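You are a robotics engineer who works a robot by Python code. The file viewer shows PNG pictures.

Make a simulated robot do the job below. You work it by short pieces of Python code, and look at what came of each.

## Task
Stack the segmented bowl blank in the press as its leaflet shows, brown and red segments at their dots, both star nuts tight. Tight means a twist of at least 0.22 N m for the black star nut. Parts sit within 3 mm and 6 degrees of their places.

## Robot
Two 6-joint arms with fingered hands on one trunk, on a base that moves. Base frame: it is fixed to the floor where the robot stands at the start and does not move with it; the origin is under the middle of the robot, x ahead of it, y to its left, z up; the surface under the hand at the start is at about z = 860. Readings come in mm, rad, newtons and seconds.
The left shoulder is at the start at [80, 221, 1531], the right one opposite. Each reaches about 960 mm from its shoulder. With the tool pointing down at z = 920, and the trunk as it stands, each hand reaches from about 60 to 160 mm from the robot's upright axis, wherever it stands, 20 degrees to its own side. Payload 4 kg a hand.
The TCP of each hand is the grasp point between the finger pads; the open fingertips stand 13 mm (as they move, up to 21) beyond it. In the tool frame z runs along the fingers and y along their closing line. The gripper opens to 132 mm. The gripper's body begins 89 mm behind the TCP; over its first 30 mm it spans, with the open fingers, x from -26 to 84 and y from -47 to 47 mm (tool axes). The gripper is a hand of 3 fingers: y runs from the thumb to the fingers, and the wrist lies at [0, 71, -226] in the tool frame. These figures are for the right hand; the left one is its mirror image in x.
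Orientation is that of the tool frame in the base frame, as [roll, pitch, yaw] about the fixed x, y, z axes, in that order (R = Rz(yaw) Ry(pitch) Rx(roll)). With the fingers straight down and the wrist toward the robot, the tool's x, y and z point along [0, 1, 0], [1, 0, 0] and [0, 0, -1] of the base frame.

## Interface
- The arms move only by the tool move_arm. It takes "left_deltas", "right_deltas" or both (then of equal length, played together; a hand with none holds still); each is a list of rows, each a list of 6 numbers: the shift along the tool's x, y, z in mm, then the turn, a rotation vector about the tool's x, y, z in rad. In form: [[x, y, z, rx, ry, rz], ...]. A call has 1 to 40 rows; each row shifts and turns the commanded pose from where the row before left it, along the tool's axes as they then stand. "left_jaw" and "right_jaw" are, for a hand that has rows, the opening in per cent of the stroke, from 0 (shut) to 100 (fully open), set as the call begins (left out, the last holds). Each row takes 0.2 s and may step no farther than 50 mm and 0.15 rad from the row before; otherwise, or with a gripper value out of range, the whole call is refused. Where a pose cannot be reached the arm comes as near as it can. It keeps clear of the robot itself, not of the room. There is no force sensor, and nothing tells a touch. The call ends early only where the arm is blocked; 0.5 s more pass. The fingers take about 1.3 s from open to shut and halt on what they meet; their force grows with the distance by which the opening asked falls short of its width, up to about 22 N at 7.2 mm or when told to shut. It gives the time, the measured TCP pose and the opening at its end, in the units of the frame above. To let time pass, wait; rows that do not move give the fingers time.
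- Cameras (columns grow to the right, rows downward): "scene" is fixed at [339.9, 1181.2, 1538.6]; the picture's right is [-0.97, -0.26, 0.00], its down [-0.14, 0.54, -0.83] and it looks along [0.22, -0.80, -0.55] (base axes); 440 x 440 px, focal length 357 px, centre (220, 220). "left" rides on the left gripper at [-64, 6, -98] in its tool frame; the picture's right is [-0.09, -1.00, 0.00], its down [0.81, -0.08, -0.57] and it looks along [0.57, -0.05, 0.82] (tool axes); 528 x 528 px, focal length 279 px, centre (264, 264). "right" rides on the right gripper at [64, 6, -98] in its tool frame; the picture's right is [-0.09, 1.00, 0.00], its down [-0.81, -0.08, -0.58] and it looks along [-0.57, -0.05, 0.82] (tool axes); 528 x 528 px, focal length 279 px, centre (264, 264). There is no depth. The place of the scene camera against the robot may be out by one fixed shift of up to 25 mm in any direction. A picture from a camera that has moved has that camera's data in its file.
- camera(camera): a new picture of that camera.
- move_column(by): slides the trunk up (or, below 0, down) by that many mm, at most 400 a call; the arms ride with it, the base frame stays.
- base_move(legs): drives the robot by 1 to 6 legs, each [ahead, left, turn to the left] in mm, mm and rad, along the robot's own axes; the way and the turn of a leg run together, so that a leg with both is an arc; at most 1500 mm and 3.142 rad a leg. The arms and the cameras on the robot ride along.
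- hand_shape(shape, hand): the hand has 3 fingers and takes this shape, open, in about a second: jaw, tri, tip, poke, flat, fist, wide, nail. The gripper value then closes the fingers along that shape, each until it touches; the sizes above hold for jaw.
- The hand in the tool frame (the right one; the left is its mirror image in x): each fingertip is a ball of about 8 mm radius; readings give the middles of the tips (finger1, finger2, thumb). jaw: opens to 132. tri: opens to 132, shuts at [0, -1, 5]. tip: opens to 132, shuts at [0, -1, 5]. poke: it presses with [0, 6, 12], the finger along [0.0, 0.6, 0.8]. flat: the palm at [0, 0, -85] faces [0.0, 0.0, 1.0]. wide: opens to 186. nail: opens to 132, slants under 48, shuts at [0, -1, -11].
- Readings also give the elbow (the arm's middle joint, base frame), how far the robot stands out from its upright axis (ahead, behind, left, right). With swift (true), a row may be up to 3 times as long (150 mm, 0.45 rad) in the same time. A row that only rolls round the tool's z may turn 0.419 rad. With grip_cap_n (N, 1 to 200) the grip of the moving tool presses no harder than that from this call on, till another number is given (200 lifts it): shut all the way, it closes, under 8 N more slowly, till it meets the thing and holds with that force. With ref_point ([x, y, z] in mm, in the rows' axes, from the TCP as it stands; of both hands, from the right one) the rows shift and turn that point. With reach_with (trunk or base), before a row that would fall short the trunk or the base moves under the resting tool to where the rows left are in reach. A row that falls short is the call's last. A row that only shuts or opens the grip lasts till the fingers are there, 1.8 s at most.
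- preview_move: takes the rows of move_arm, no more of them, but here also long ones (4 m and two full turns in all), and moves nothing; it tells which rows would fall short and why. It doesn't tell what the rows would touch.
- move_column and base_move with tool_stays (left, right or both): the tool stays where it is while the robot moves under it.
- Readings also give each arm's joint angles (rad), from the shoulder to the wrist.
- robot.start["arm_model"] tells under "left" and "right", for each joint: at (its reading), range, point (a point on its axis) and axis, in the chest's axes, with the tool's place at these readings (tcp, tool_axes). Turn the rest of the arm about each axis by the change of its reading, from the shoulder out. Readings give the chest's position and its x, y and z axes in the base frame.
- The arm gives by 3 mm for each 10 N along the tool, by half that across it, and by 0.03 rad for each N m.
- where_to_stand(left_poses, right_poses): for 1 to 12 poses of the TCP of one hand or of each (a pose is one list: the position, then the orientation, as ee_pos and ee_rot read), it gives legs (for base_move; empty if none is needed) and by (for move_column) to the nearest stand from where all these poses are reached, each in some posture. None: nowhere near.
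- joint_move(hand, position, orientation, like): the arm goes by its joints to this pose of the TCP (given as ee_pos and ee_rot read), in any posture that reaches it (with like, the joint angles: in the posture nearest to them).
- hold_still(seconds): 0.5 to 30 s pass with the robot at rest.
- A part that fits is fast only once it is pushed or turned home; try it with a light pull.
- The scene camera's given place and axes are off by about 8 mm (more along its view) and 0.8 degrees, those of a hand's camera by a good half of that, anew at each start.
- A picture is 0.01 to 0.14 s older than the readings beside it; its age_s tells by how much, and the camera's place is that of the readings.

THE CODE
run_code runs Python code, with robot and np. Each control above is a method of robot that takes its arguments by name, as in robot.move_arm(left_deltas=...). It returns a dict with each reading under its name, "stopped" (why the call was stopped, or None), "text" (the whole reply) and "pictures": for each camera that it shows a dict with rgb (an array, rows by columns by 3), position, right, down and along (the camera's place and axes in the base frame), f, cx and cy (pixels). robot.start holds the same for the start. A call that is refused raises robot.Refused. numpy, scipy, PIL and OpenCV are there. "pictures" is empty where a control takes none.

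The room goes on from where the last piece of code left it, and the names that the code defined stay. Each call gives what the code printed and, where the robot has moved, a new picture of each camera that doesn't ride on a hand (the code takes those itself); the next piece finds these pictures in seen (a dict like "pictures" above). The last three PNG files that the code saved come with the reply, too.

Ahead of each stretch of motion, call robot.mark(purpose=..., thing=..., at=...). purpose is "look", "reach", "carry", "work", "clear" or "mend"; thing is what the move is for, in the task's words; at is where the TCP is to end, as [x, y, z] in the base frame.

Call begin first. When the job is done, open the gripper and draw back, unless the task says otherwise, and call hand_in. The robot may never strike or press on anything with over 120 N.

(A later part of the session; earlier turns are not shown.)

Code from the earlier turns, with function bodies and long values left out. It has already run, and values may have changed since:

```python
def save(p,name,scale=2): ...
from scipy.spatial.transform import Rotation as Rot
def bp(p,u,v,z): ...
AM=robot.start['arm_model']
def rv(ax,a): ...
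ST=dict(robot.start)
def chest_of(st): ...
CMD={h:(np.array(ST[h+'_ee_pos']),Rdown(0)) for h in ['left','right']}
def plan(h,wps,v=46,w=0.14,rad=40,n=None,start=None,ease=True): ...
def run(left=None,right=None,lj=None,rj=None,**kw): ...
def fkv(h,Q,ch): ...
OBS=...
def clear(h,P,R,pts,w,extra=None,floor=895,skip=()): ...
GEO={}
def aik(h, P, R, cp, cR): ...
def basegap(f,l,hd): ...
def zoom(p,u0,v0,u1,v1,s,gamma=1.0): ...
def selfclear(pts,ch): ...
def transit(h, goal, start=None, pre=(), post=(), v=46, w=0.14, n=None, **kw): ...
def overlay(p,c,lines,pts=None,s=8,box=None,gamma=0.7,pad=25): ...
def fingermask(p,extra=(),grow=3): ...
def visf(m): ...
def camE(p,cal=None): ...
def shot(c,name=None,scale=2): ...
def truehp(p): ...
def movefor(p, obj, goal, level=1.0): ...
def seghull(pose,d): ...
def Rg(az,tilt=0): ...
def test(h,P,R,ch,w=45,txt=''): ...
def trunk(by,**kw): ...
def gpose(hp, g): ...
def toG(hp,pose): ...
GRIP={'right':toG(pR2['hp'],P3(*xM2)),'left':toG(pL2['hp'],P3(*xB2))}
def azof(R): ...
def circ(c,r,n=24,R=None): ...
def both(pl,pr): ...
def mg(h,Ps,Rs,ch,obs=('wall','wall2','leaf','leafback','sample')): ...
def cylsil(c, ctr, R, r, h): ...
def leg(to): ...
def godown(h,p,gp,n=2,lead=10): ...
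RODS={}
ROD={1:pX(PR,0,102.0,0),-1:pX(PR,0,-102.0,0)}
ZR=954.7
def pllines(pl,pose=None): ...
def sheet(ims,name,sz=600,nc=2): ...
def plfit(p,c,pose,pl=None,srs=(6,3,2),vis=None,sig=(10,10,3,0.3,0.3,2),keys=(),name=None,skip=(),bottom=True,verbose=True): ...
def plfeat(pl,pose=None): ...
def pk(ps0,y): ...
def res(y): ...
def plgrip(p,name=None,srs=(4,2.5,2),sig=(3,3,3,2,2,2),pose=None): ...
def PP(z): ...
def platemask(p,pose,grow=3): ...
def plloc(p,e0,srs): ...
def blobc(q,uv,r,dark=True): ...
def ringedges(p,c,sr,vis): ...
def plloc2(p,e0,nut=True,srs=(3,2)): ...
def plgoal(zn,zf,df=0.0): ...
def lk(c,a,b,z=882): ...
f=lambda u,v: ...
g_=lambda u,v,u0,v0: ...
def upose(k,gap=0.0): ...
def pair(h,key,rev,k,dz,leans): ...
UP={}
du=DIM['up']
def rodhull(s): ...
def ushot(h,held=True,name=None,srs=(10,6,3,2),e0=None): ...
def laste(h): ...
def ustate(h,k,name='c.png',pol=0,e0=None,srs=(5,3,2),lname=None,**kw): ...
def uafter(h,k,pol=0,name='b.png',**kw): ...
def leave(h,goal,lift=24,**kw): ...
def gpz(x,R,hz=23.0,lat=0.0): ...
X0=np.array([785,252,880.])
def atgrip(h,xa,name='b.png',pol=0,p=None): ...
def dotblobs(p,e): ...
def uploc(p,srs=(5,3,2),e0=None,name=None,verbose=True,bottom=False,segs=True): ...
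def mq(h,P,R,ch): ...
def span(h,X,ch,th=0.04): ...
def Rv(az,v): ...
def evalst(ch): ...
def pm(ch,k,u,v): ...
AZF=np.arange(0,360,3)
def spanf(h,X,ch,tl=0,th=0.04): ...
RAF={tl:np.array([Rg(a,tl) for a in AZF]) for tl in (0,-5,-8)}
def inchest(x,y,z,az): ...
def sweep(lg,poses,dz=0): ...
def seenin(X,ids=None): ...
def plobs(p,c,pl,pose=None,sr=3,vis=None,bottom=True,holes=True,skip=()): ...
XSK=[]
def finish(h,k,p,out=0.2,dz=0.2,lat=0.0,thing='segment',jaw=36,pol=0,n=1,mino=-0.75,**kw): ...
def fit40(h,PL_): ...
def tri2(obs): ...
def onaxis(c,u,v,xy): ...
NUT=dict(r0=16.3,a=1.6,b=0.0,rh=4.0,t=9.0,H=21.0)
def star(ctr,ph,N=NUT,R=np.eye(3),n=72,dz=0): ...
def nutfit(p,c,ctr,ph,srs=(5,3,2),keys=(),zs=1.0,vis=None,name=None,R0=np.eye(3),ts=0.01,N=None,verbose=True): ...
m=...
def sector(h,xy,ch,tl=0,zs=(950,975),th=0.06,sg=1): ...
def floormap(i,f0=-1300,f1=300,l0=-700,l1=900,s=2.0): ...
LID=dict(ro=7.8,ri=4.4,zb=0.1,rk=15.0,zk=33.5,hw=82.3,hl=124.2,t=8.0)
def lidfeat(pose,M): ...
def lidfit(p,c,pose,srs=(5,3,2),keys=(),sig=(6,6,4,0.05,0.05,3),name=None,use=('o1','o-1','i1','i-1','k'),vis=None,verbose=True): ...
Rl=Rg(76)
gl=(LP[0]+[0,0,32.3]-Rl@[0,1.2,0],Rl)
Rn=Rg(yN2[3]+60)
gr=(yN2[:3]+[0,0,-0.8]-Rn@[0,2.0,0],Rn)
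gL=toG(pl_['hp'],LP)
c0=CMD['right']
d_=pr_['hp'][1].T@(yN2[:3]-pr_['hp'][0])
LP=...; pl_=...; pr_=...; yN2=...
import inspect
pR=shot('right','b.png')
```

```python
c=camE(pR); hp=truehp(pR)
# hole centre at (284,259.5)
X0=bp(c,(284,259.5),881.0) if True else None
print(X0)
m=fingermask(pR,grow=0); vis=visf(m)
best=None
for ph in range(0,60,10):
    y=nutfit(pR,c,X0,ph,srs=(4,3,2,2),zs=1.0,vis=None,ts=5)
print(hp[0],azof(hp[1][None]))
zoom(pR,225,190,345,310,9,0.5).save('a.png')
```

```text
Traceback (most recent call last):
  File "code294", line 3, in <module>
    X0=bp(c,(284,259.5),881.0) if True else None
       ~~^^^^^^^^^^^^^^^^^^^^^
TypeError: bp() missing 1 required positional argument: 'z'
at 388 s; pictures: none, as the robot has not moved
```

```python
X0=bp(c,284,259.5,881.0)
print(X0)
m=fingermask(pR,grow=0); vis=visf(m)
for ph in range(0,60,10):
    y=nutfit(pR,c,X0,ph,srs=(4,3,2,2),zs=1.0,vis=None,ts=5)
print(hp[0],azof(hp[1][None]))
zoom(pR,225,190,345,310,9,0.5).save('a.png')
```

```text
[ 327.593 -756.118  881.   ]
nut [ 327.04 -756.14  882.13   -6.76   -1.13    1.24] [(19, 1.16), (4, 1.2), (24, 0.1)]
nut [ 327.44 -756.1   881.52    4.41    0.76    1.56] [(9, 0.84), (4, 0.75), (24, 0.18)]
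nut [ 327.71 -756.09  881.15   23.08   -2.87    0.3 ] [(13, 1.39), (4, 1.16), (24, 0.13)]
nut [ 326.64 -756.12  882.51   39.44   -2.07    3.27] [(39, 0.33), (17, 1.26), (24, 0.23)]
nut [ 326.63 -756.12  882.52   39.43   -2.06    3.28] [(39, 0.33), (17, 1.26), (24, 0.23)]
nut [ 326.63 -756.12  882.52   39.43   -2.06    3.28] [(39, 0.33), (17, 1.26), (24, 0.23)]
[ 323.571 -758.96   880.905] [91.764]
at 388 s; pictures: a.png
```

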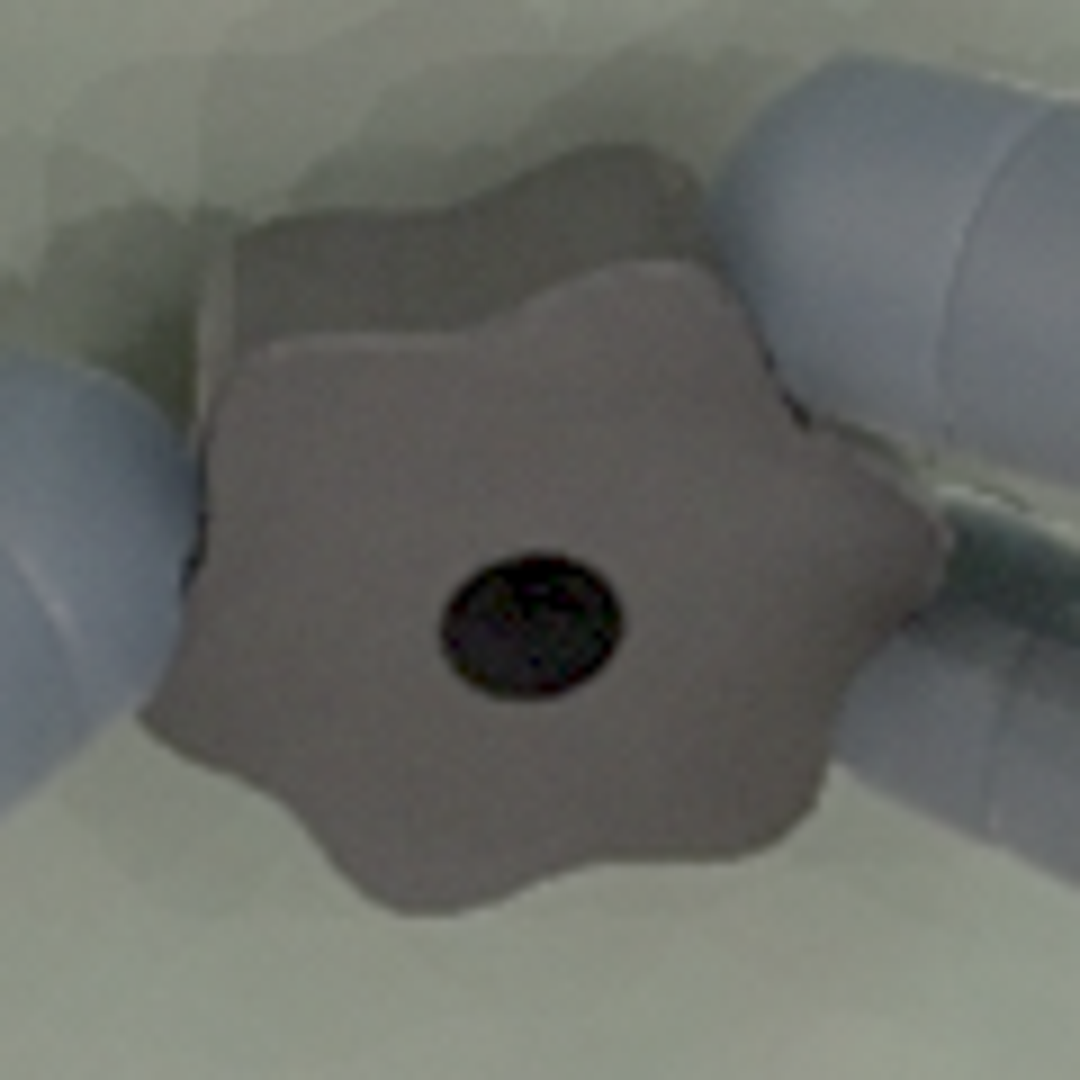

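```python
yN=nutfit(pR,c,np.array([326.63,-756.12,882.5]),39.4,srs=(3,2,2),zs=1.0,ts=5)
def nutpose(y): return np.array(y[:3]),Rot.from_rotvec(np.radians([y[4],y[5],0])).as_matrix()@rv([0,0,1],np.radians(y[3]))
GRIP['right']=toG(hp,nutpose(yN)); print(GRIP['right'])
robot.mark(purpose='carry',thing='clear lid',at=[518,-5,997])
trunk(74)
pL=shot('left','a.png'); pR=shot('right','b.png')
hp=truehp(pL); lp=lidfit(pL,camE(pL),gpose(hp,GRIP['left']),sig=(6,6,4,3,3,3),name='c.png'); g=toG(hp,lp); print(g, GRIP['left'])
print(lp, ST['left_fingertips'],ST['right_fingertips'])
```

```text
nut [ 326.3  -756.13  883.01   39.32   -2.15    3.78] [(39, 0.28), (18, 1.21), (24, 0.23)]
(array([-2.804,  2.747, -2.109]), array([[-0.79 ,  0.609, -0.064],
       [ 0.608,  0.793,  0.038],
       [ 0.074, -0.009, -0.997]]))
trunk [-0.9 -0.9 75.4] None [-837.0, 3.0]
left t 389.3 pos [519.   -4.2 998.7] err [ 1.5 -9.2  3.8] rot err deg [ 0.15 -0.25 -0.36] w 23.0 stopped None
right t 389.3 pos [ 322.5 -759.3  954.1] err [-4.6  0.3  5.3] rot err deg [ 0.28  0.02 -0.75] w 28.4 stopped None
lid [ 0.02  0.18 -0.02 -0.41 -0.86  0.04] {'o1': (0.32, 0.56, 12), 'o-1': (0.15, 0.58, 23), 'i1': (0.16, 0.36, 24), 'i-1': (-0.24, 0.28, 24), 'k': (0.01, 0.55, 25)}
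(array([-0.297,  1.581, 30.659]), array([[-0.982, -0.187,  0.014],
       [-0.187,  0.982,  0.017],
       [-0.017,  0.014, -1.   ]])) (array([ 0.129,  1.684, 30.645]), array([[-0.982, -0.187,  0.001],
       [-0.187,  0.982,  0.007],
       [-0.002,  0.007, -1.   ]]))
(array([519.069,  -2.423, 966.894]), array([[ 0.908,  0.419, -0.01 ],
       [-0.419,  0.908,  0.013],
       [ 0.015, -0.008,  1.   ]])) [[-12.6, 17.5, 4.7], [12.6, 22.4, 5.3], [0.5, -17.7, 3.4]] [[11.7, 20.3, 4.5], [-11.6, 24.2, 5.4], [0.0, -18.8, 3.8]]
at 389 s; pictures: scene, a.png, b.png, c.png
```

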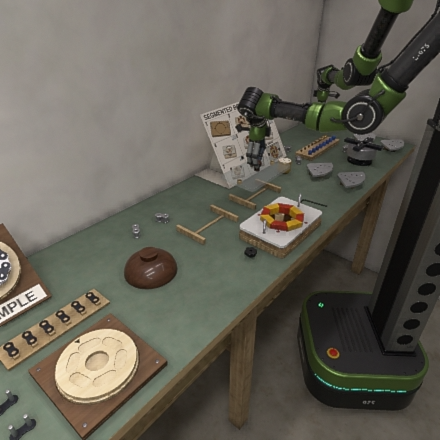

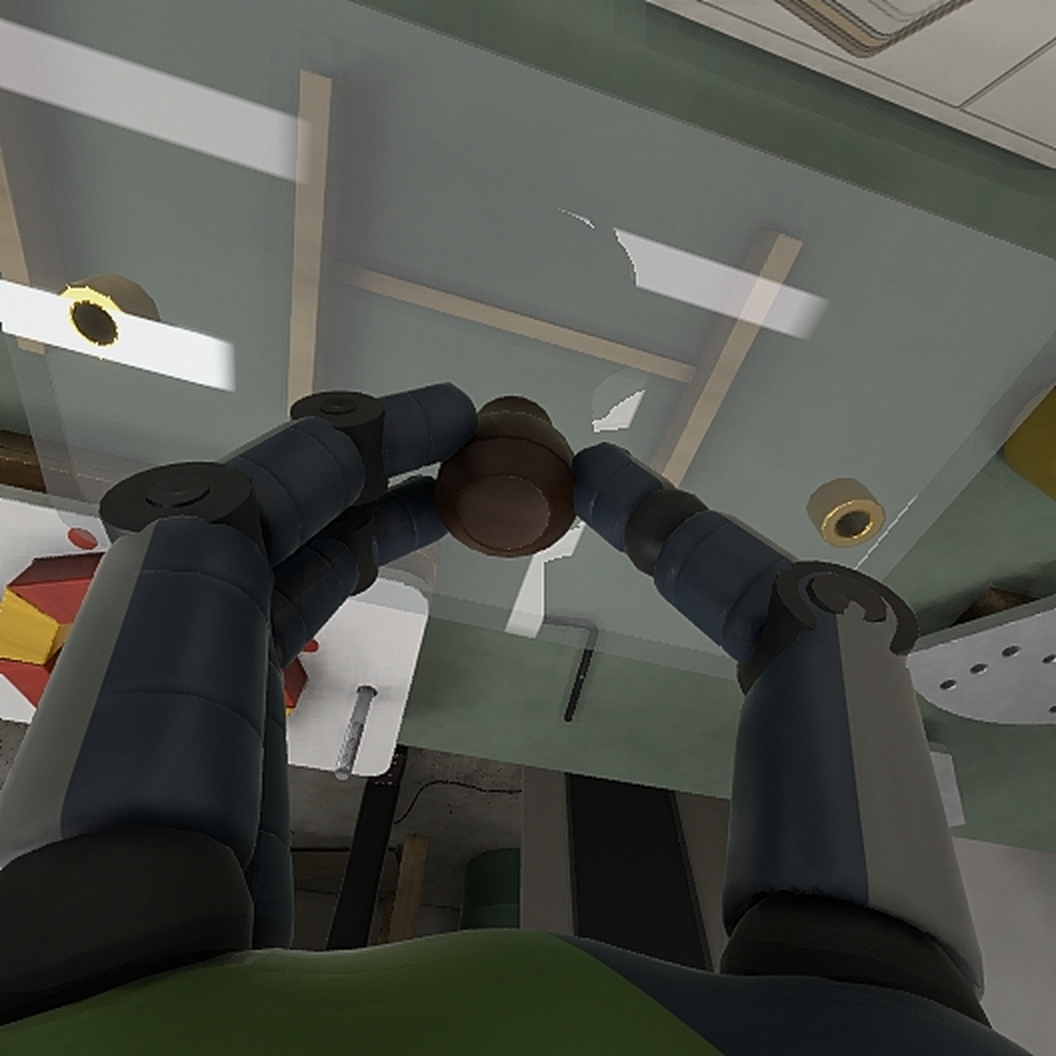

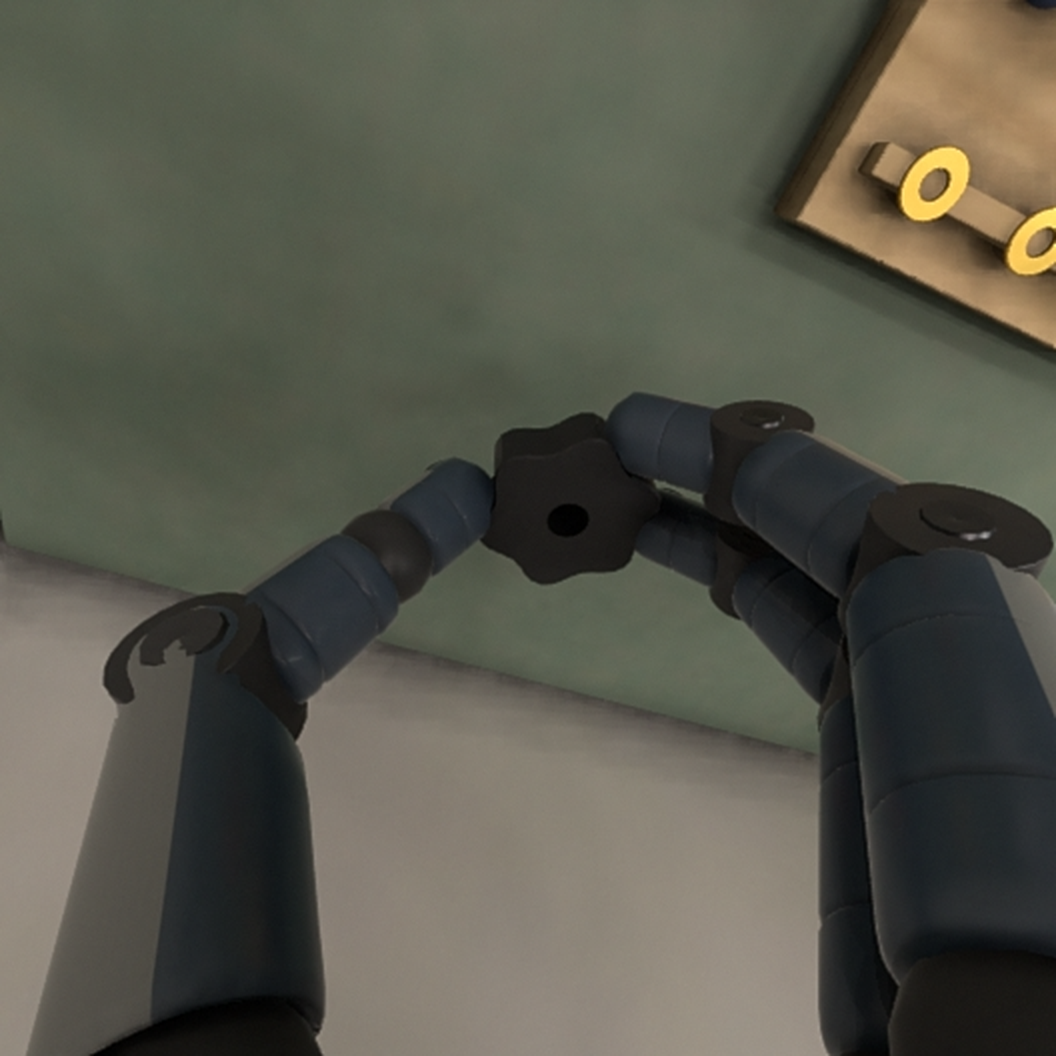

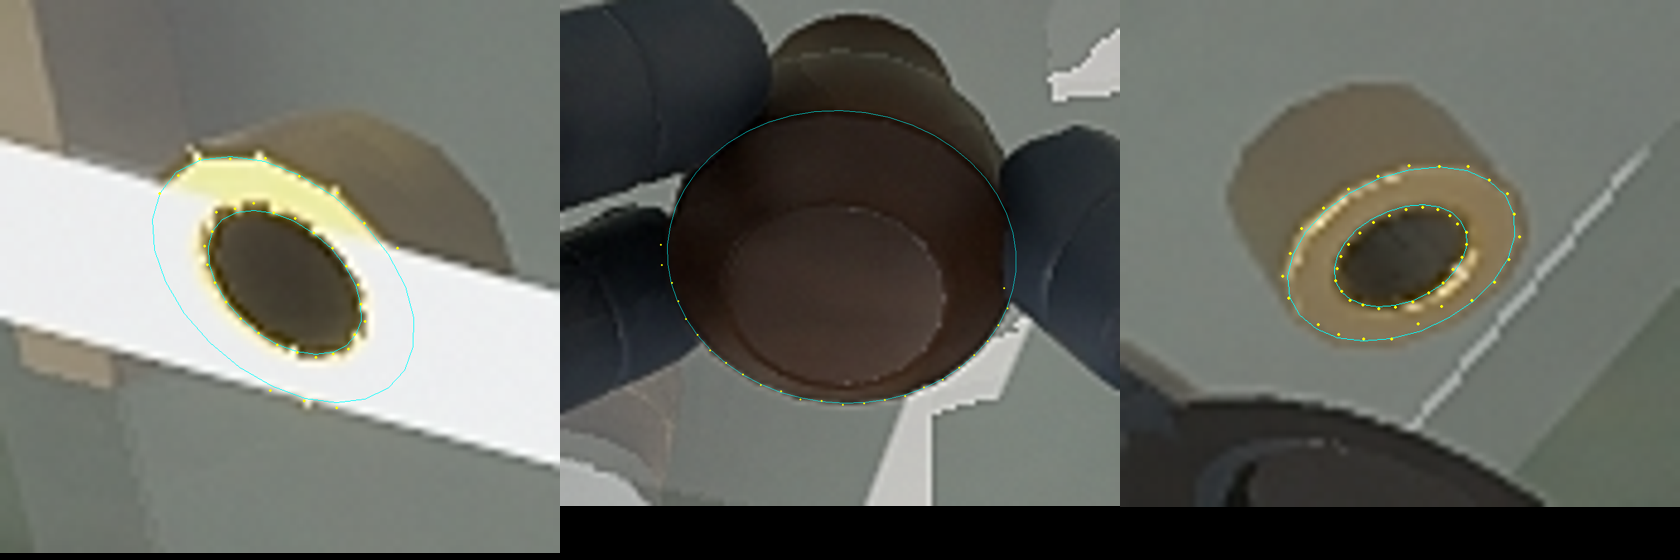

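```python
GRIP['left']=g
print(np.array(AM['left']['range']),np.array(AM['right']['range']))
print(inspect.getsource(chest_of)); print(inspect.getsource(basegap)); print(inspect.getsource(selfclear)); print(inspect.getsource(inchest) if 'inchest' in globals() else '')
ch=chest_of(ST); print(ch)
print(GEO['right'])
print(AZF[:5],len(AZF),RAF.keys())
Sh={h:ch[0]+ch[1]@GEO[h]['S'] for h in ('left','right')}; print(Sh)
def spanall(h,X,ch,tl=0,th=0.04):
    Q,m=aik(h,np.tile(X,(len(AZF),1)),RAF[tl],*ch); ok=(m>th)
    if not ok.any(): return []
    o=np.argsort(Q[:,6]); segs=[];cur=[]
    for i in list(o)+[None]:
        if i is not None and ok[i]: cur.append(i)
        else:
            if cur: segs.append(((len(cur)-1)*3,int(AZF[cur[0]]),int(AZF[cur[-1]])))
            cur=[]
    return segs
for d in range(250,900,40):
    X=Sh['right']+ch[1][:,0]*d; X[2]=960
    print(d,spanall('right',X,ch),spanall('right',X+[0,0,15],ch))
```

```text
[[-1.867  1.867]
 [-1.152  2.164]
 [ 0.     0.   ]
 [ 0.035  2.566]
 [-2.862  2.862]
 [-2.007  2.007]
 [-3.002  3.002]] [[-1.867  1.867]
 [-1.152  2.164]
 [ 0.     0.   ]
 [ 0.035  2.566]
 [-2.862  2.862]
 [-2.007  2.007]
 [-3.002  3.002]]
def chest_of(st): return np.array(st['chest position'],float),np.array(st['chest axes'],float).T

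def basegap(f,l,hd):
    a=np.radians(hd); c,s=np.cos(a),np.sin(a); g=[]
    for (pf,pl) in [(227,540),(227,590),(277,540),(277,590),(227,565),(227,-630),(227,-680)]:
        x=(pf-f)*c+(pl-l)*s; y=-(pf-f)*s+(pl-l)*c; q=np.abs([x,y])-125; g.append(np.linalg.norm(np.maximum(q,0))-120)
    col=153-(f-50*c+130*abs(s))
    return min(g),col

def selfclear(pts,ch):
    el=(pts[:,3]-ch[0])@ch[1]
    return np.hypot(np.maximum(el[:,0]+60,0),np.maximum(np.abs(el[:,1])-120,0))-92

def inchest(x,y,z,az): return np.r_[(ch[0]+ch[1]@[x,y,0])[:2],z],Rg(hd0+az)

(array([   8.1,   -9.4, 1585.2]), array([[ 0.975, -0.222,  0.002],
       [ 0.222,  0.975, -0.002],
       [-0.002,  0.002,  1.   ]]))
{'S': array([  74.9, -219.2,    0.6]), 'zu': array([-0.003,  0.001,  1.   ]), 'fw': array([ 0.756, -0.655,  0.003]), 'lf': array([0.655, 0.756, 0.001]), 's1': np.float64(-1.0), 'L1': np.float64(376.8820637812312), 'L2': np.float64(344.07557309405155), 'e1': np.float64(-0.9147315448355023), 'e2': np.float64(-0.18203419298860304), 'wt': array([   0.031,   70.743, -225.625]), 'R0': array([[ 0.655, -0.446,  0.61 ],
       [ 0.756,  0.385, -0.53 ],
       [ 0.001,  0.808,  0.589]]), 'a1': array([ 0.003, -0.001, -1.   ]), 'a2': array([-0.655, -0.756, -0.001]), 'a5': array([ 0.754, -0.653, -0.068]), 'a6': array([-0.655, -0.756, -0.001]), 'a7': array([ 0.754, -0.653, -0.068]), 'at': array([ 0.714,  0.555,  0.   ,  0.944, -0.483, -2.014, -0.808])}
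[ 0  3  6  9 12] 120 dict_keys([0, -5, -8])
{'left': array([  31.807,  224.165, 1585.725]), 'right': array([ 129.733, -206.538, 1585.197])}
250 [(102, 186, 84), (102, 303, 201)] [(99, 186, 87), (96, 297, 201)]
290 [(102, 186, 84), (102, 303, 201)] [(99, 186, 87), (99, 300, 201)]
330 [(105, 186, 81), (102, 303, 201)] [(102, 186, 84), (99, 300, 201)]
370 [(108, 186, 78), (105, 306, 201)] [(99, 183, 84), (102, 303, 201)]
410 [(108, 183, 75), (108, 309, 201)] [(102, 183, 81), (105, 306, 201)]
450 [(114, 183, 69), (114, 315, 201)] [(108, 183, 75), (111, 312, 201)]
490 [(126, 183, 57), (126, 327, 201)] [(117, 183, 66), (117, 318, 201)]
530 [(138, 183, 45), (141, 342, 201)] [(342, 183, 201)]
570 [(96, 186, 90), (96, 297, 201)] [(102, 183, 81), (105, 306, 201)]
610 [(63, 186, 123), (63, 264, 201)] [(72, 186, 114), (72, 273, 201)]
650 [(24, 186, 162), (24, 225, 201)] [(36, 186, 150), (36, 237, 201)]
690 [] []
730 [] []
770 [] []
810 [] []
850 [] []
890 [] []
at 389 s; pictures: none, as the robot has not moved
```

```python
def turnmarg(h,X,ch,tl):
    Q,m=aik(h,np.tile(X,(len(AZF),1)),RAF[tl],*ch); ok=np.abs(Q[:,6])<2.75
    rg=np.array(AM[h]['range']); 
    return (Q[ok,5].min()-rg[5,0]).round(2),(Q[ok,3].min()).round(2),np.abs(Q[ok,4]).max().round(2)
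for tl in (0,-5,-8):
    print('tilt',tl)
    for d in range(420,620,20):
        X=Sh['right']+ch[1][:,0]*d
        print(d,[tuple(float(v) for v in turnmarg('right',np.r_[X[:2],z],ch,tl)) for z in (951,963,975)])
```

```text
tilt 0
420 [(-0.19, 1.18, 0.7), (-0.22, 1.22, 0.7), (-0.26, 1.26, 0.7)]
440 [(-0.15, 1.08, 0.7), (-0.19, 1.13, 0.7), (-0.23, 1.17, 0.7)]
460 [(-0.11, 0.97, 0.7), (-0.16, 1.02, 0.7), (-0.2, 1.07, 0.7)]
480 [(-0.06, 0.84, 0.7), (-0.11, 0.9, 0.7), (-0.15, 0.96, 0.7)]
500 [(0.01, 0.67, 0.7), (-0.05, 0.75, 0.7), (-0.1, 0.82, 0.7)]
520 [(0.13, 0.39, 0.7), (0.05, 0.54, 0.7), (-0.02, 0.64, 0.7)]
540 [(0.22, 0.21, 0.71), (0.2, 0.21, 0.7), (0.13, 0.21, 0.7)]
560 [(0.2, 0.21, 0.71), (0.19, 0.21, 0.71), (0.18, 0.21, 0.7)]
580 [(0.19, 0.21, 0.72), (0.18, 0.21, 0.72), (0.16, 0.21, 0.71)]
600 [(0.17, 0.21, 0.76), (0.16, 0.21, 0.73), (0.15, 0.21, 0.72)]
tilt -5
420 [(-0.14, 1.28, 0.61), (-0.18, 1.33, 0.61), (-0.21, 1.37, 0.61)]
440 [(-0.11, 1.2, 0.61), (-0.15, 1.24, 0.61), (-0.19, 1.28, 0.61)]
460 [(-0.08, 1.1, 0.61), (-0.12, 1.15, 0.61), (-0.16, 1.19, 0.61)]
480 [(-0.05, 0.99, 0.61), (-0.09, 1.04, 0.61), (-0.13, 1.09, 0.61)]
500 [(0.0, 0.87, 0.61), (-0.04, 0.93, 0.61), (-0.08, 0.98, 0.61)]
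520 [(0.07, 0.71, 0.62), (0.02, 0.78, 0.61), (-0.03, 0.84, 0.61)]
540 [(0.18, 0.46, 0.62), (0.11, 0.58, 0.62), (0.05, 0.67, 0.61)]
560 [(0.3, 0.21, 0.62), (0.28, 0.21, 0.62), (0.19, 0.36, 0.62)]
580 [(0.28, 0.21, 0.63), (0.27, 0.21, 0.63), (0.26, 0.21, 0.62)]
600 [(0.27, 0.21, 0.67), (0.26, 0.21, 0.64), (0.24, 0.21, 0.63)]
tilt -8
420 [(-0.11, 1.34, 0.56), (-0.14, 1.38, 0.56), (-0.18, 1.42, 0.56)]
440 [(-0.09, 1.26, 0.56), (-0.12, 1.3, 0.56), (-0.16, 1.34, 0.56)]
460 [(-0.06, 1.17, 0.56), (-0.1, 1.21, 0.56), (-0.13, 1.26, 0.56)]
480 [(-0.03, 1.07, 0.56), (-0.06, 1.12, 0.56), (-0.1, 1.16, 0.56)]
500 [(0.02, 0.96, 0.56), (-0.03, 1.01, 0.56), (-0.07, 1.06, 0.56)]
520 [(0.07, 0.82, 0.56), (0.02, 0.88, 0.56), (-0.02, 0.94, 0.56)]
540 [(0.15, 0.65, 0.56), (0.09, 0.73, 0.56), (0.04, 0.79, 0.56)]
560 [(0.3, 0.29, 0.57), (0.2, 0.49, 0.57), (0.13, 0.6, 0.56)]
580 [(0.34, 0.21, 0.58), (0.33, 0.21, 0.57), (0.31, 0.21, 0.57)]
600 [(0.33, 0.21, 0.61), (0.31, 0.21, 0.59), (0.3, 0.21, 0.58)]
at 389 s; pictures: none, as the robot has not moved
```

```python
ch=chest_of(ST); hd0=np.degrees(np.arctan2(ch[1][1,0],ch[1][0,0]))
PCc=(ROD[1]+ROD[-1])/2; dv=ROD[1]-ROD[-1]; LAZ=np.degrees(np.arctan2(dv[1],dv[0])); print(PCc,LAZ,np.linalg.norm(dv))
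def lidgoal(z): return np.r_[PCc[:2],z],rv([0,0,1],np.radians(LAZ-90))
gl_=movefor(pL,lp,lidgoal(974),level=0.7); print(gl_[0],azof(gl_[1]))
test('left',gl_[0]+[1.5,-9,3.8],gl_[1],ch); test('left',gl_[0],gl_[1],ch)
c0=CMD['left']
a=(c0[0]*0.85+gl_[0]*0.15,c0[1]); a[0][2]=gl_[0][2]
PLl=plan('left',[a,gl_],v=30,rad=30)
print(len(PLl),[np.round(p_) for p_,_ in PLl]); print(mg('left',[a for a,b in PLl],[b for a,b in PLl],ch).round(2))
for x_,y_,az in ((380,-330,150),(350,-380,130),(400,-350,140),(330,-400,120),(420,-300,150)):
    P_,R_=inchest(x_,y_,1005,az); test('right',P_,R_,ch,txt=str((x_,y_,az,P_.round())))
```

```text
[391.977 204.602 882.227] 65.24086087509032 204.00000000000006
[ 390.634  211.717 1001.998] 76.30833706894948
 left margin 0.07 q [-0.11 -0.   -0.    1.74  0.69 -1.94  1.41] self 107.0 {}
 left margin 0.06 q [-0.08 -0.   -0.    1.73  0.68 -1.94  1.38] self 108.0 {}
10 [array([511.,  16., 997.]), array([ 497.,   39., 1001.]), array([ 482.,   62., 1002.]), array([ 468.,   85., 1002.]), array([ 454.,  108., 1002.]), array([ 440.,  131., 1002.]), array([ 426.,  154., 1002.]), array([ 412.,  177., 1002.]), array([ 398.,  200., 1002.]), array([ 391.,  212., 1002.])]
[0.43 0.38 0.33 0.29 0.25 0.21 0.17 0.13 0.08 0.06]
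(380, -330, 150, array([ 452., -247., 1005.])) right margin 0.12 q [ 0.3  -0.34  0.    2.05 -0.17 -1.04 -2.89] self -3.0 {}
(350, -380, 130, array([ 434., -302., 1005.])) right margin 0.35 q [ 0.44 -0.34  0.    2.06 -0.31 -1.08 -2.65] self -11.0 {}
(400, -350, 140, array([ 476., -262., 1005.])) right margin 0.3 q [ 0.31 -0.26  0.    1.99 -0.28 -1.09 -2.7 ] self 21.0 {}
(330, -400, 120, array([ 419., -326., 1005.])) right margin 0.47 q [ 0.5  -0.35  0.    2.06 -0.38 -1.12 -2.53] self -16.0 {}
(420, -300, 150, array([ 484., -209., 1005.])) right margin 0.27 q [ 0.16 -0.25  0.    1.98 -0.26 -1.08 -2.73] self 29.0 {}
at 389 s; pictures: none, as the robot has not moved
```

```python
WR=inchest(420,-350,1005,140)
PLr=transit('right',WR,w=0.14,floor=905,extra=np.array([(0,0,12,20.)]),width=40)
print(len(PLr)); N=max(len(PLr),len(PLl))
PLl=plan('left',[a,gl_],n=N,rad=30); PLr=transit('right',WR,floor=905,extra=np.array([(0,0,12,20.)]),width=40,n=N)
print([np.round(p_) for p_,_ in PLl]); print([np.round(p_) for p_,_ in PLr])
both(PLl,PLr)
lg=leg((-300,185,10)); sweep(lg,{'right':WR,'left':(gl_[0]+[0,0,0],gl_[1])})
```

```text
right clear {'leaf': 12, 'leafback': 21, 'floor': 12} margin 0.2 self 25.0 tilt 2.0 zmax 1005.0 len 533.0 532.0
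13
right clear {'leaf': 12, 'leafback': 21, 'floor': 12} margin 0.2 self 25.0 tilt 2.0 zmax 1005.0 len 533.0 532.0
[array([512.,  13., 997.]), array([ 502.,   30., 1000.]), array([ 491.,   48., 1002.]), array([ 481.,   65., 1002.]), array([ 470.,   82., 1002.]), array([ 460.,   99., 1002.]), array([ 449.,  117., 1002.]), array([ 438.,  134., 1002.]), array([ 428.,  151., 1002.]), array([ 417.,  169., 1002.]), array([ 407.,  186., 1002.]), array([ 396.,  203., 1002.]), array([ 391.,  212., 1002.])]
[array([ 335., -739.,  950.]), array([ 350., -697.,  953.]), array([ 365., -655.,  957.]), array([ 379., -613.,  961.]), array([ 391., -571.,  967.]), array([ 403., -529.,  972.]), array([ 415., -486.,  979.]), array([ 426., -444.,  985.]), array([ 438., -401.,  992.]), array([ 453., -360.,  996.]), array([ 470., -319., 1000.]), array([ 487., -278., 1003.]), array([ 495., -258., 1005.])]
rows 13 arm gap 289.0 every row is in reach
leg [-203.  301.] -0.498 to [-192.  295.] min gaps [302. 126.]
right end [ 120. -161. 1005.] table 177.0 -94.0 {'leaf': 23, 'leafback': 37, 'glue': 50, 'chuck': 99, 'floor': 92}
left end [ 252.  301. 1002.] table 99.0 380.0 {'rod1': 60, 'rod2': 69, 'press': 107, 'ring': 65, 'plate': 84, 'floor': 89}
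at 389 s; pictures: scene
```

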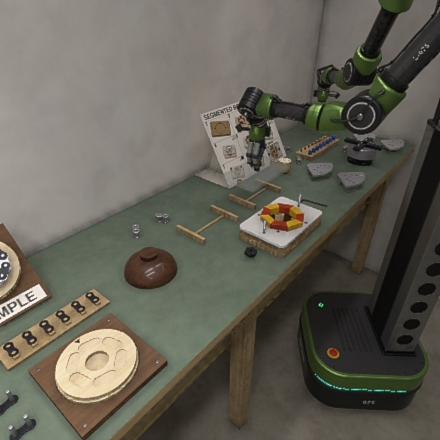

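```python
res=[]
for x_ in (280,320,360,400):
  for y_ in (-380,-430,-480,-530):
    for az in (100,115,130,145):
        P_,R_=inchest(x_,y_,1010,az); Q,m=aik('right',P_,R_,*ch); Pp,Rr,pts=fkv('right',Q,ch); D=clear('right',Pp,Rr,pts,40,floor=0)
        if Q[0,6]<0: res.append((round(float(min(min(v.min() for v in D.values())/2.5,selfclear(pts,ch)[0],m[0]*200))),x_,y_,az,round(float(min(v.min() for v in D.values()))),round(float(selfclear(pts,ch)[0])),round(float(m[0]),2),round(float(Q[0,6]),2)))
res.sort(reverse=True); print(*res[:12],sep='\n')
```

```text
(31, 280, -530, 100, 77, 44, 0.4, -2.6)
(22, 360, -380, 100, 55, 24, 0.57, -2.07)
(17, 320, -480, 100, 42, 35, 0.6, -2.4)
(17, 320, -530, 100, 44, 69, 0.49, -2.51)
(15, 320, -530, 115, 39, 61, 0.17, -2.83)
(14, 400, -380, 100, 34, 60, 0.57, -2.05)
(14, 360, -430, 100, 34, 41, 0.61, -2.21)
(13, 320, -480, 115, 33, 25, 0.29, -2.71)
(12, 400, -380, 115, 29, 46, 0.62, -2.3)
(12, 360, -430, 115, 29, 28, 0.52, -2.49)
(12, 280, -530, 115, 71, 39, 0.06, -2.94)
(10, 400, -380, 145, 25, 28, 0.07, -2.93)
at 389 s; pictures: none, as the robot has not moved
```

```python
WR=inchest(360,-385,1010,100)
PLr=transit('right',WR,floor=905,extra=np.array([(0,0,12,20.)]),width=40,gap=25,n=13)
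sweep(lg,{'right':WR})
print([np.round(p_) for p_,_ in PLr])
if both(PLl,PLr):
    robot.mark(purpose='carry',thing='clear lid',at=[float(v) for v in gl_[0]])
    run(left=PLl,right=PLr)
    pL=shot('left','a.png'); pR=shot('right','b.png')
```

```text
right clear {'floor': 12} margin 0.33 self 26.0 tilt 2.0 zmax 1010.0 len 483.0 473.0
right end [  53. -178. 1010.] table 124.0 -139.0 {'leaf': 57, 'leafback': 71, 'glue': 55, 'chuck': 38, 'floor': 97}
[array([ 333., -747.,  963.]), array([ 347., -715.,  982.]), array([ 360., -677.,  989.]), array([ 372., -639.,  992.]), array([ 383., -600.,  994.]), array([ 393., -561.,  995.]), array([ 402., -522.,  997.]), array([ 411., -483.,  999.]), array([ 419., -443., 1001.]), array([ 427., -404., 1003.]), array([ 434., -364., 1006.]), array([ 441., -325., 1009.]), array([ 444., -305., 1010.])]
rows 13 arm gap 298.0 every row is in reach
left t 393.0 pos [ 392.7  204.6 1005.3] err [ 2.1 -7.1  3.3] rot err deg [-0.33 -0.18 -0.21] w 22.9 stopped None
right t 393.0 pos [ 442.5 -305.4 1018.6] err [-2.  -0.4  8.6] rot err deg [ 0.06  0.09 -0.54] w 28.4 stopped None
at 393 s; pictures: scene, a.png, b.png
```

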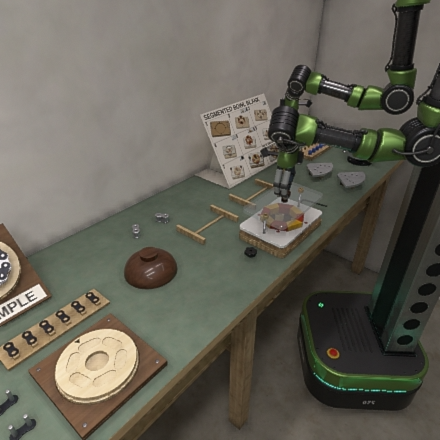

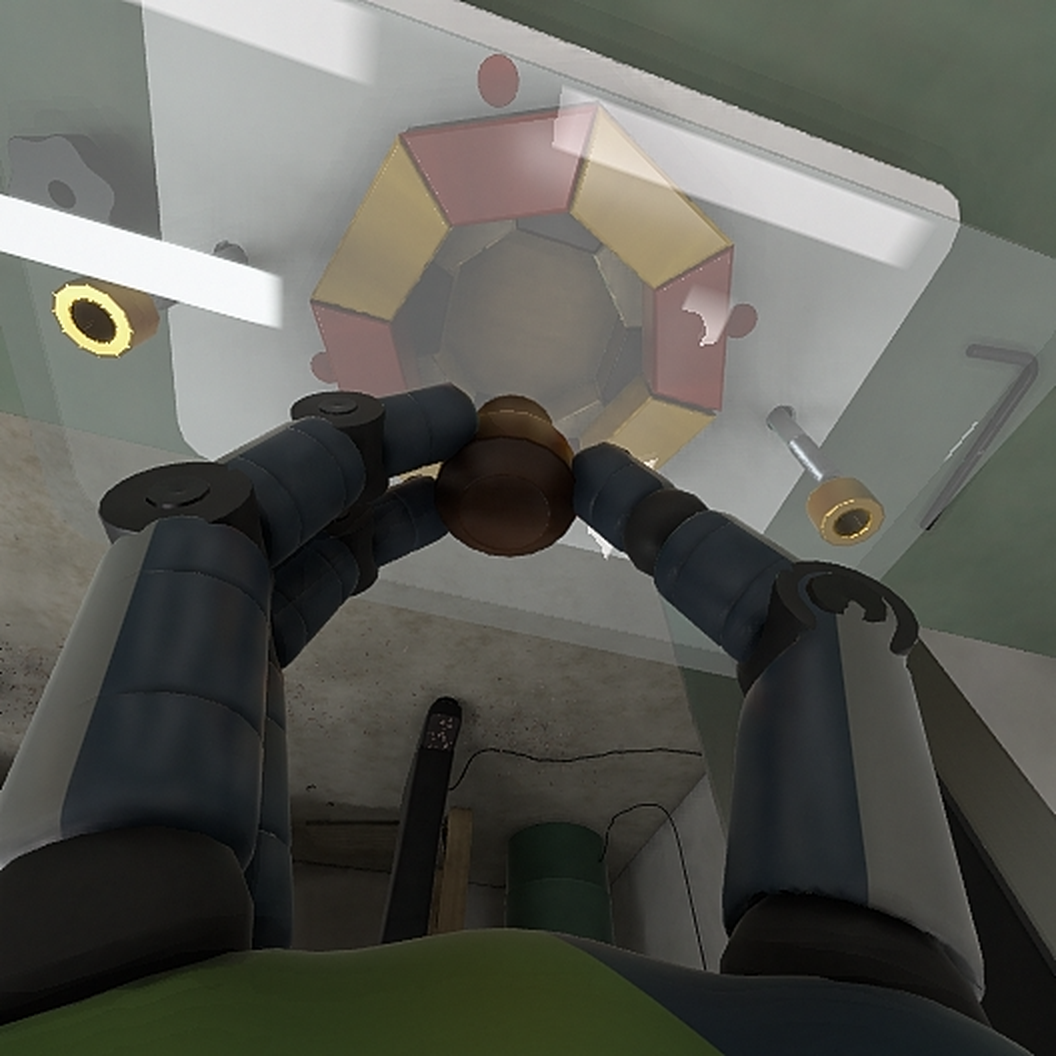

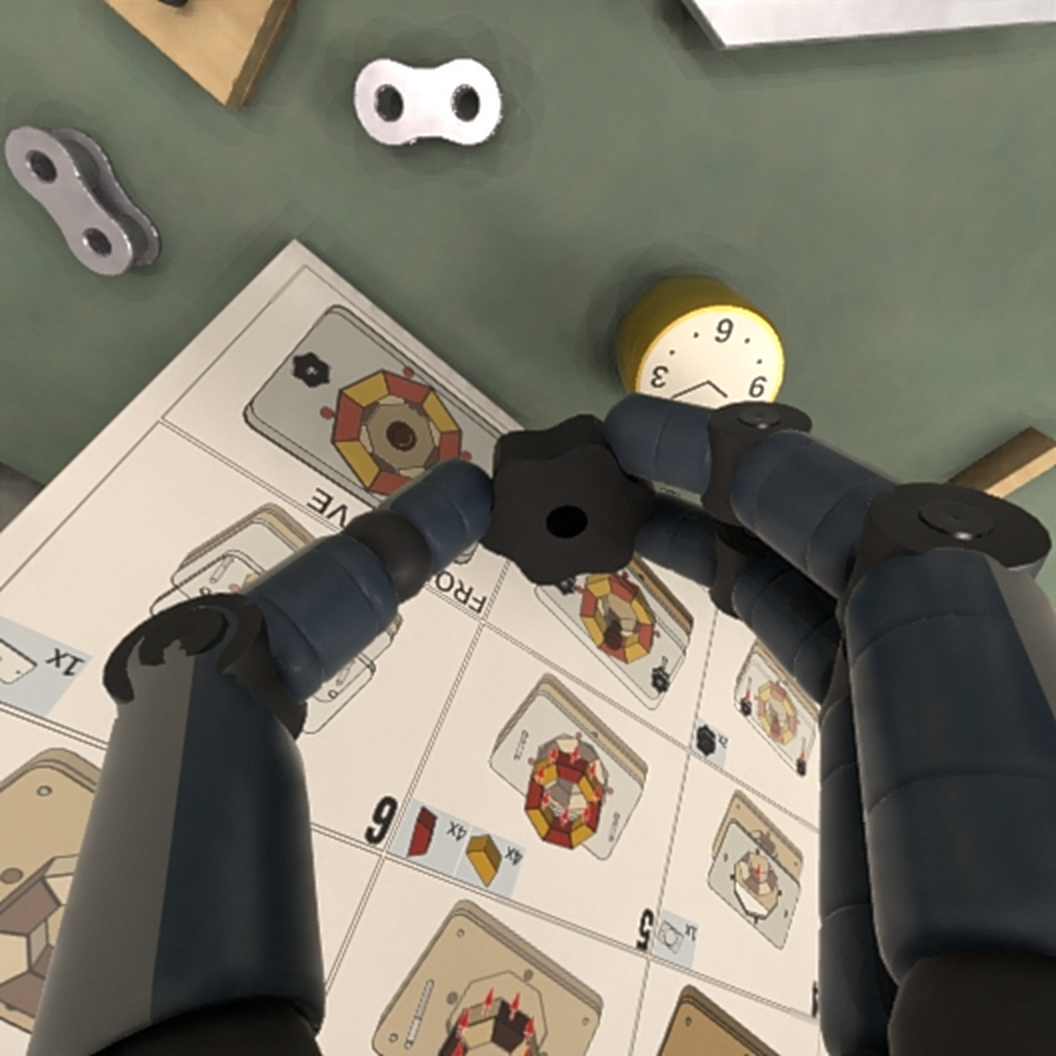

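```python
def lidstate(p,name=None,name2=None,e0=None,srs=(6,4,3,2)):
    hp0=p['hp']; l0=gpose(hp0,GRIP['left'])
    ex=[seghull(P,du) for P in UP.values()]+[rodhull(1),rodhull(-1)]
    for s_ in (1,-1): ex.append(np.vstack([circ(l0[0]+l0[1]@[0,102*s_,z],9.5,12) for z in (0,-9)]))
    ex.append(np.vstack([circ(l0[0]+l0[1]@[0,0,z],r,12) for z,r in ((0,11),(32,17),(40,12))]))
    p['mask']=fingermask(p,ex); uploc(p,srs,e0,name)
    hp=truehp(p); l=lidfit(p,camE(p),gpose(hp,GRIP['left']),sig=(6,6,4,3,3,3),name=name2); GRIP['left']=toG(hp,l)
    for s_ in (1,-1):
        b=l[0]+l[1]@[0,102*s_,-8]; print('bush',s_,'bottom',b.round(2),'off rod',(b-ROD[s_])[:2].round(2))
    print('tilt',np.degrees(Rot.from_matrix(l[1]@lidgoal(0)[1].T).as_rotvec()).round(2),'grip',GRIP['left'][0].round(2))
    return l
lp=lidstate(pL,'a.png','b.png')
```

```text
locate 205 [-2.56  3.14 -0.15  0.08 -0.07 -0.09] dots [] [] {'t0': (0.05, 61), 't1': (-0.02, 41), 't3': (-0.01, 34), 'd0': (-0.01, 24), 'd3': (-0.04, 18)}
lid [-0.1   0.04 -0.2   0.14 -1.02 -0.12] {'o1': (-0.06, 0.41, 24), 'o-1': (0.21, 0.33, 24), 'i1': (0.17, 0.33, 24), 'i-1': (-0.01, 0.32, 24), 'k': (0.01, 0.38, 25)}
bush 1 bottom [434.25 301.16 964.98] off rod [-0.45  3.93]
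bush -1 bottom [348.83 115.91 966.47] off rod [-0.43  3.93]
tilt [-0.98 -1.12  0.01] grip [-0.72  1.61 30.84]
at 393 s; pictures: a.png, b.png
```

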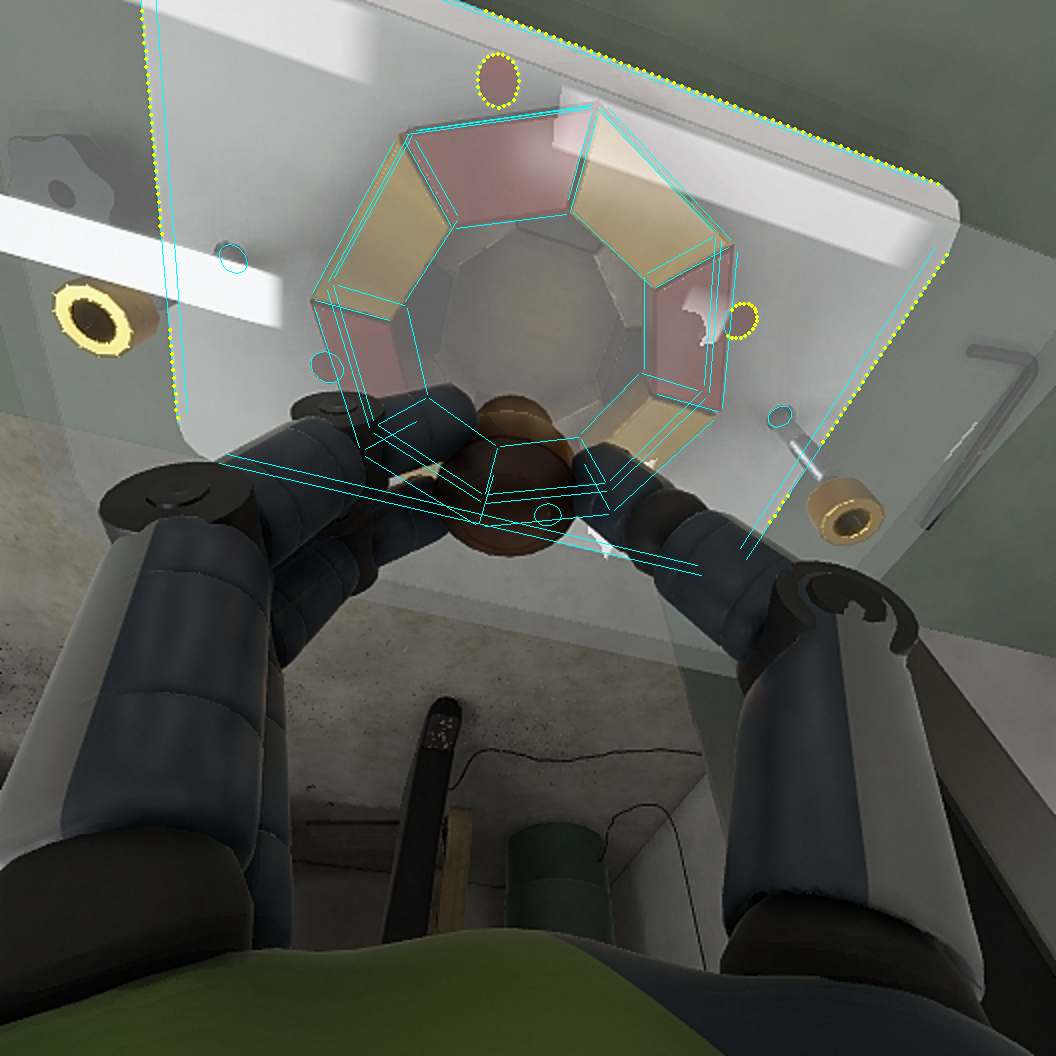

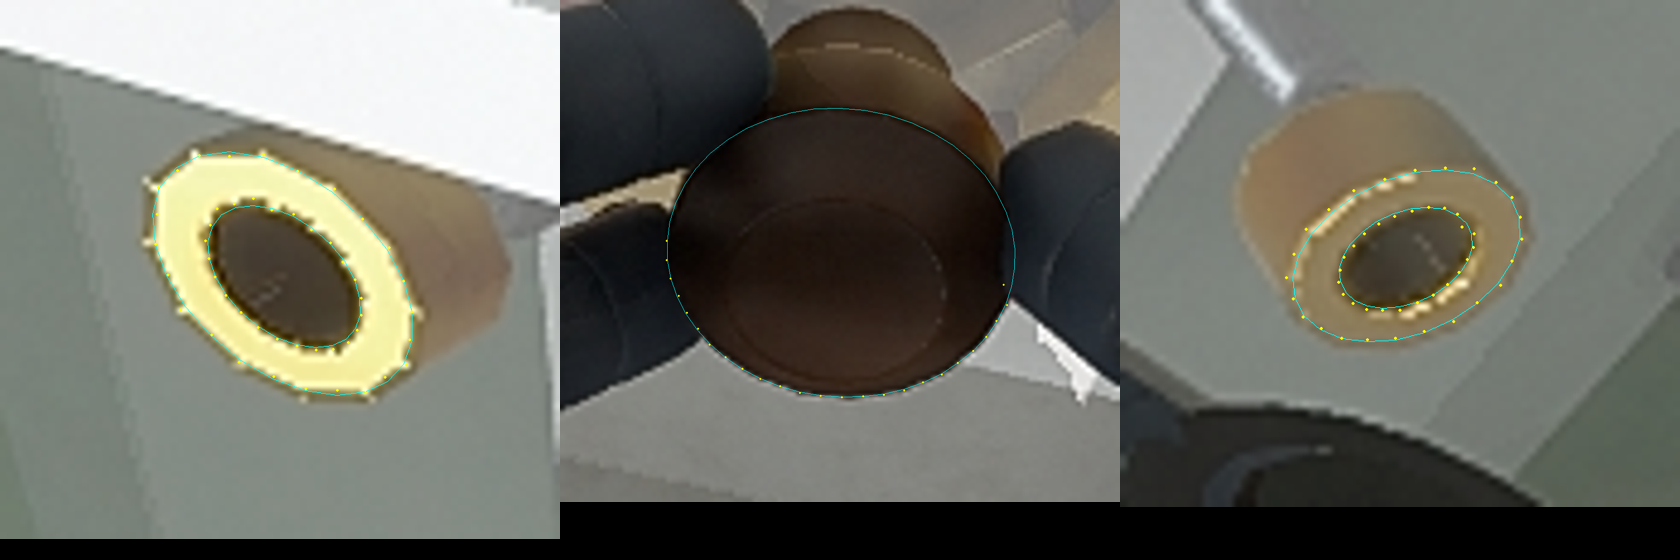

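```python
def rodview(p,l=None,name='a.png'):
    c=camE(p); ims=[]
    for s_ in (1,-1):
        ls=[np.array(x) for x in cylsil(c,np.r_[ROD[s_][:2],905.5],np.eye(3),4.0,ZR-905.5)]
        C_=circ(np.r_[ROD[s_][:2],ZR],4,24); ls.append(np.vstack([C_,C_[:1]]))
        if l is not None:
            for z,r in ((0,LID['ro']),(0,LID['ri']),(-8,LID['ro']),(-8,LID['ri'])):
                C_=circ(l[0]+l[1]@[0,102*s_,z],r,24,l[1]); ls.append(np.vstack([C_,C_[:1]]))
        ims.append(overlay(p,c,ls,None,s=8,pad=10,gamma=1))
    sheet(ims,name,850,2)
rodview(pL,lp)
```

```text
at 393 s; pictures: a.png
```

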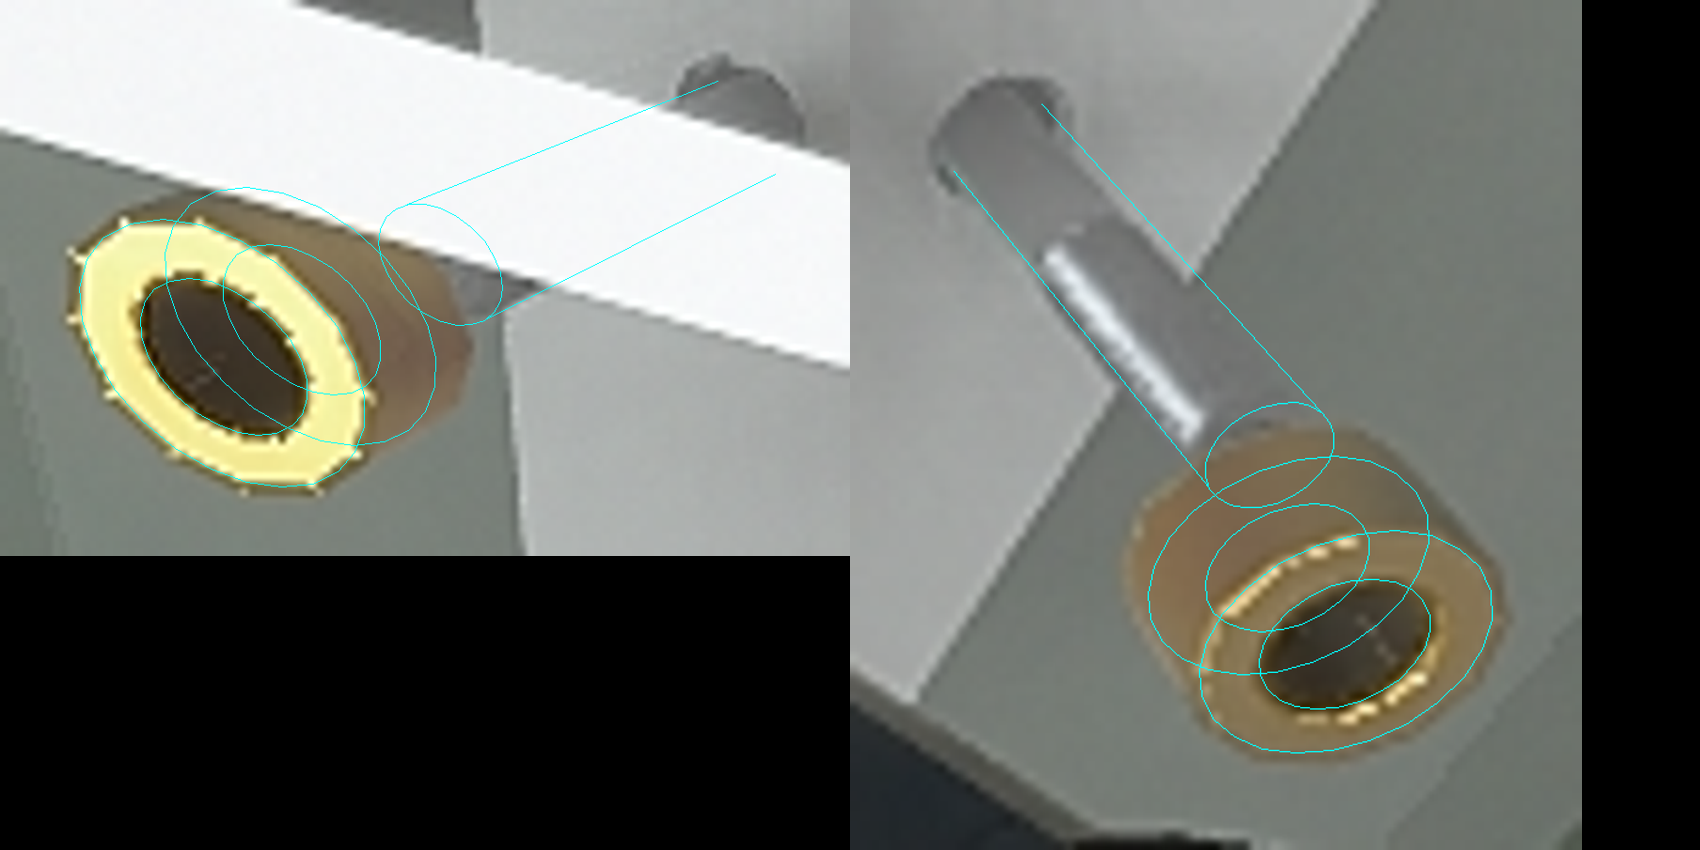

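```python
g_=movefor(pL,lp,lidgoal(968),level=0.9); print(g_[0]-CMD['left'][0]); test('left',*g_,chest_of(ST))
robot.mark(purpose='carry',thing='clear lid',at=[392,203,999])
run(left=plan('left',[g_],n=2,ease=False))
eL=pL['e'].copy(); pL=shot('left'); lp=lidstate(pL,None,None,e0=eL); rodview(pL,lp); save(pL,'b.png',2)
```

```text
[ 1.135 -4.538 -5.739]
 left margin 0.08 q [-0.11  0.01 -0.    1.71  0.67 -1.93  1.41] self 110.0 {}
left t 393.7 pos [394.1 199.1 999.8] err [ 2.3 -8.1  3.5] rot err deg [-0.19 -0.14 -0.15] w 22.9 stopped None
locate 207 [-13.73  15.91   3.54   0.03   0.02   0.07] dots [1] [-0.1  0.1] {}
lid [ 0.    0.   -0.    0.01 -0.14  0.  ] {'o1': (-0.05, 0.42, 23), 'o-1': (0.22, 0.36, 22), 'i1': (0.18, 0.29, 24), 'i-1': (-0.07, 0.38, 24), 'k': (-0.02, 0.36, 25)}
bush 1 bottom [424.58 310.92 964.38] off rod [-10.12  13.69]
bush -1 bottom [339.14 125.67 963.97] off rod [-10.12  13.69]
tilt [-0.03 -0.33  0.  ] grip [-0.79  1.61 30.84]
at 394 s; pictures: scene, a.png, b.png
```

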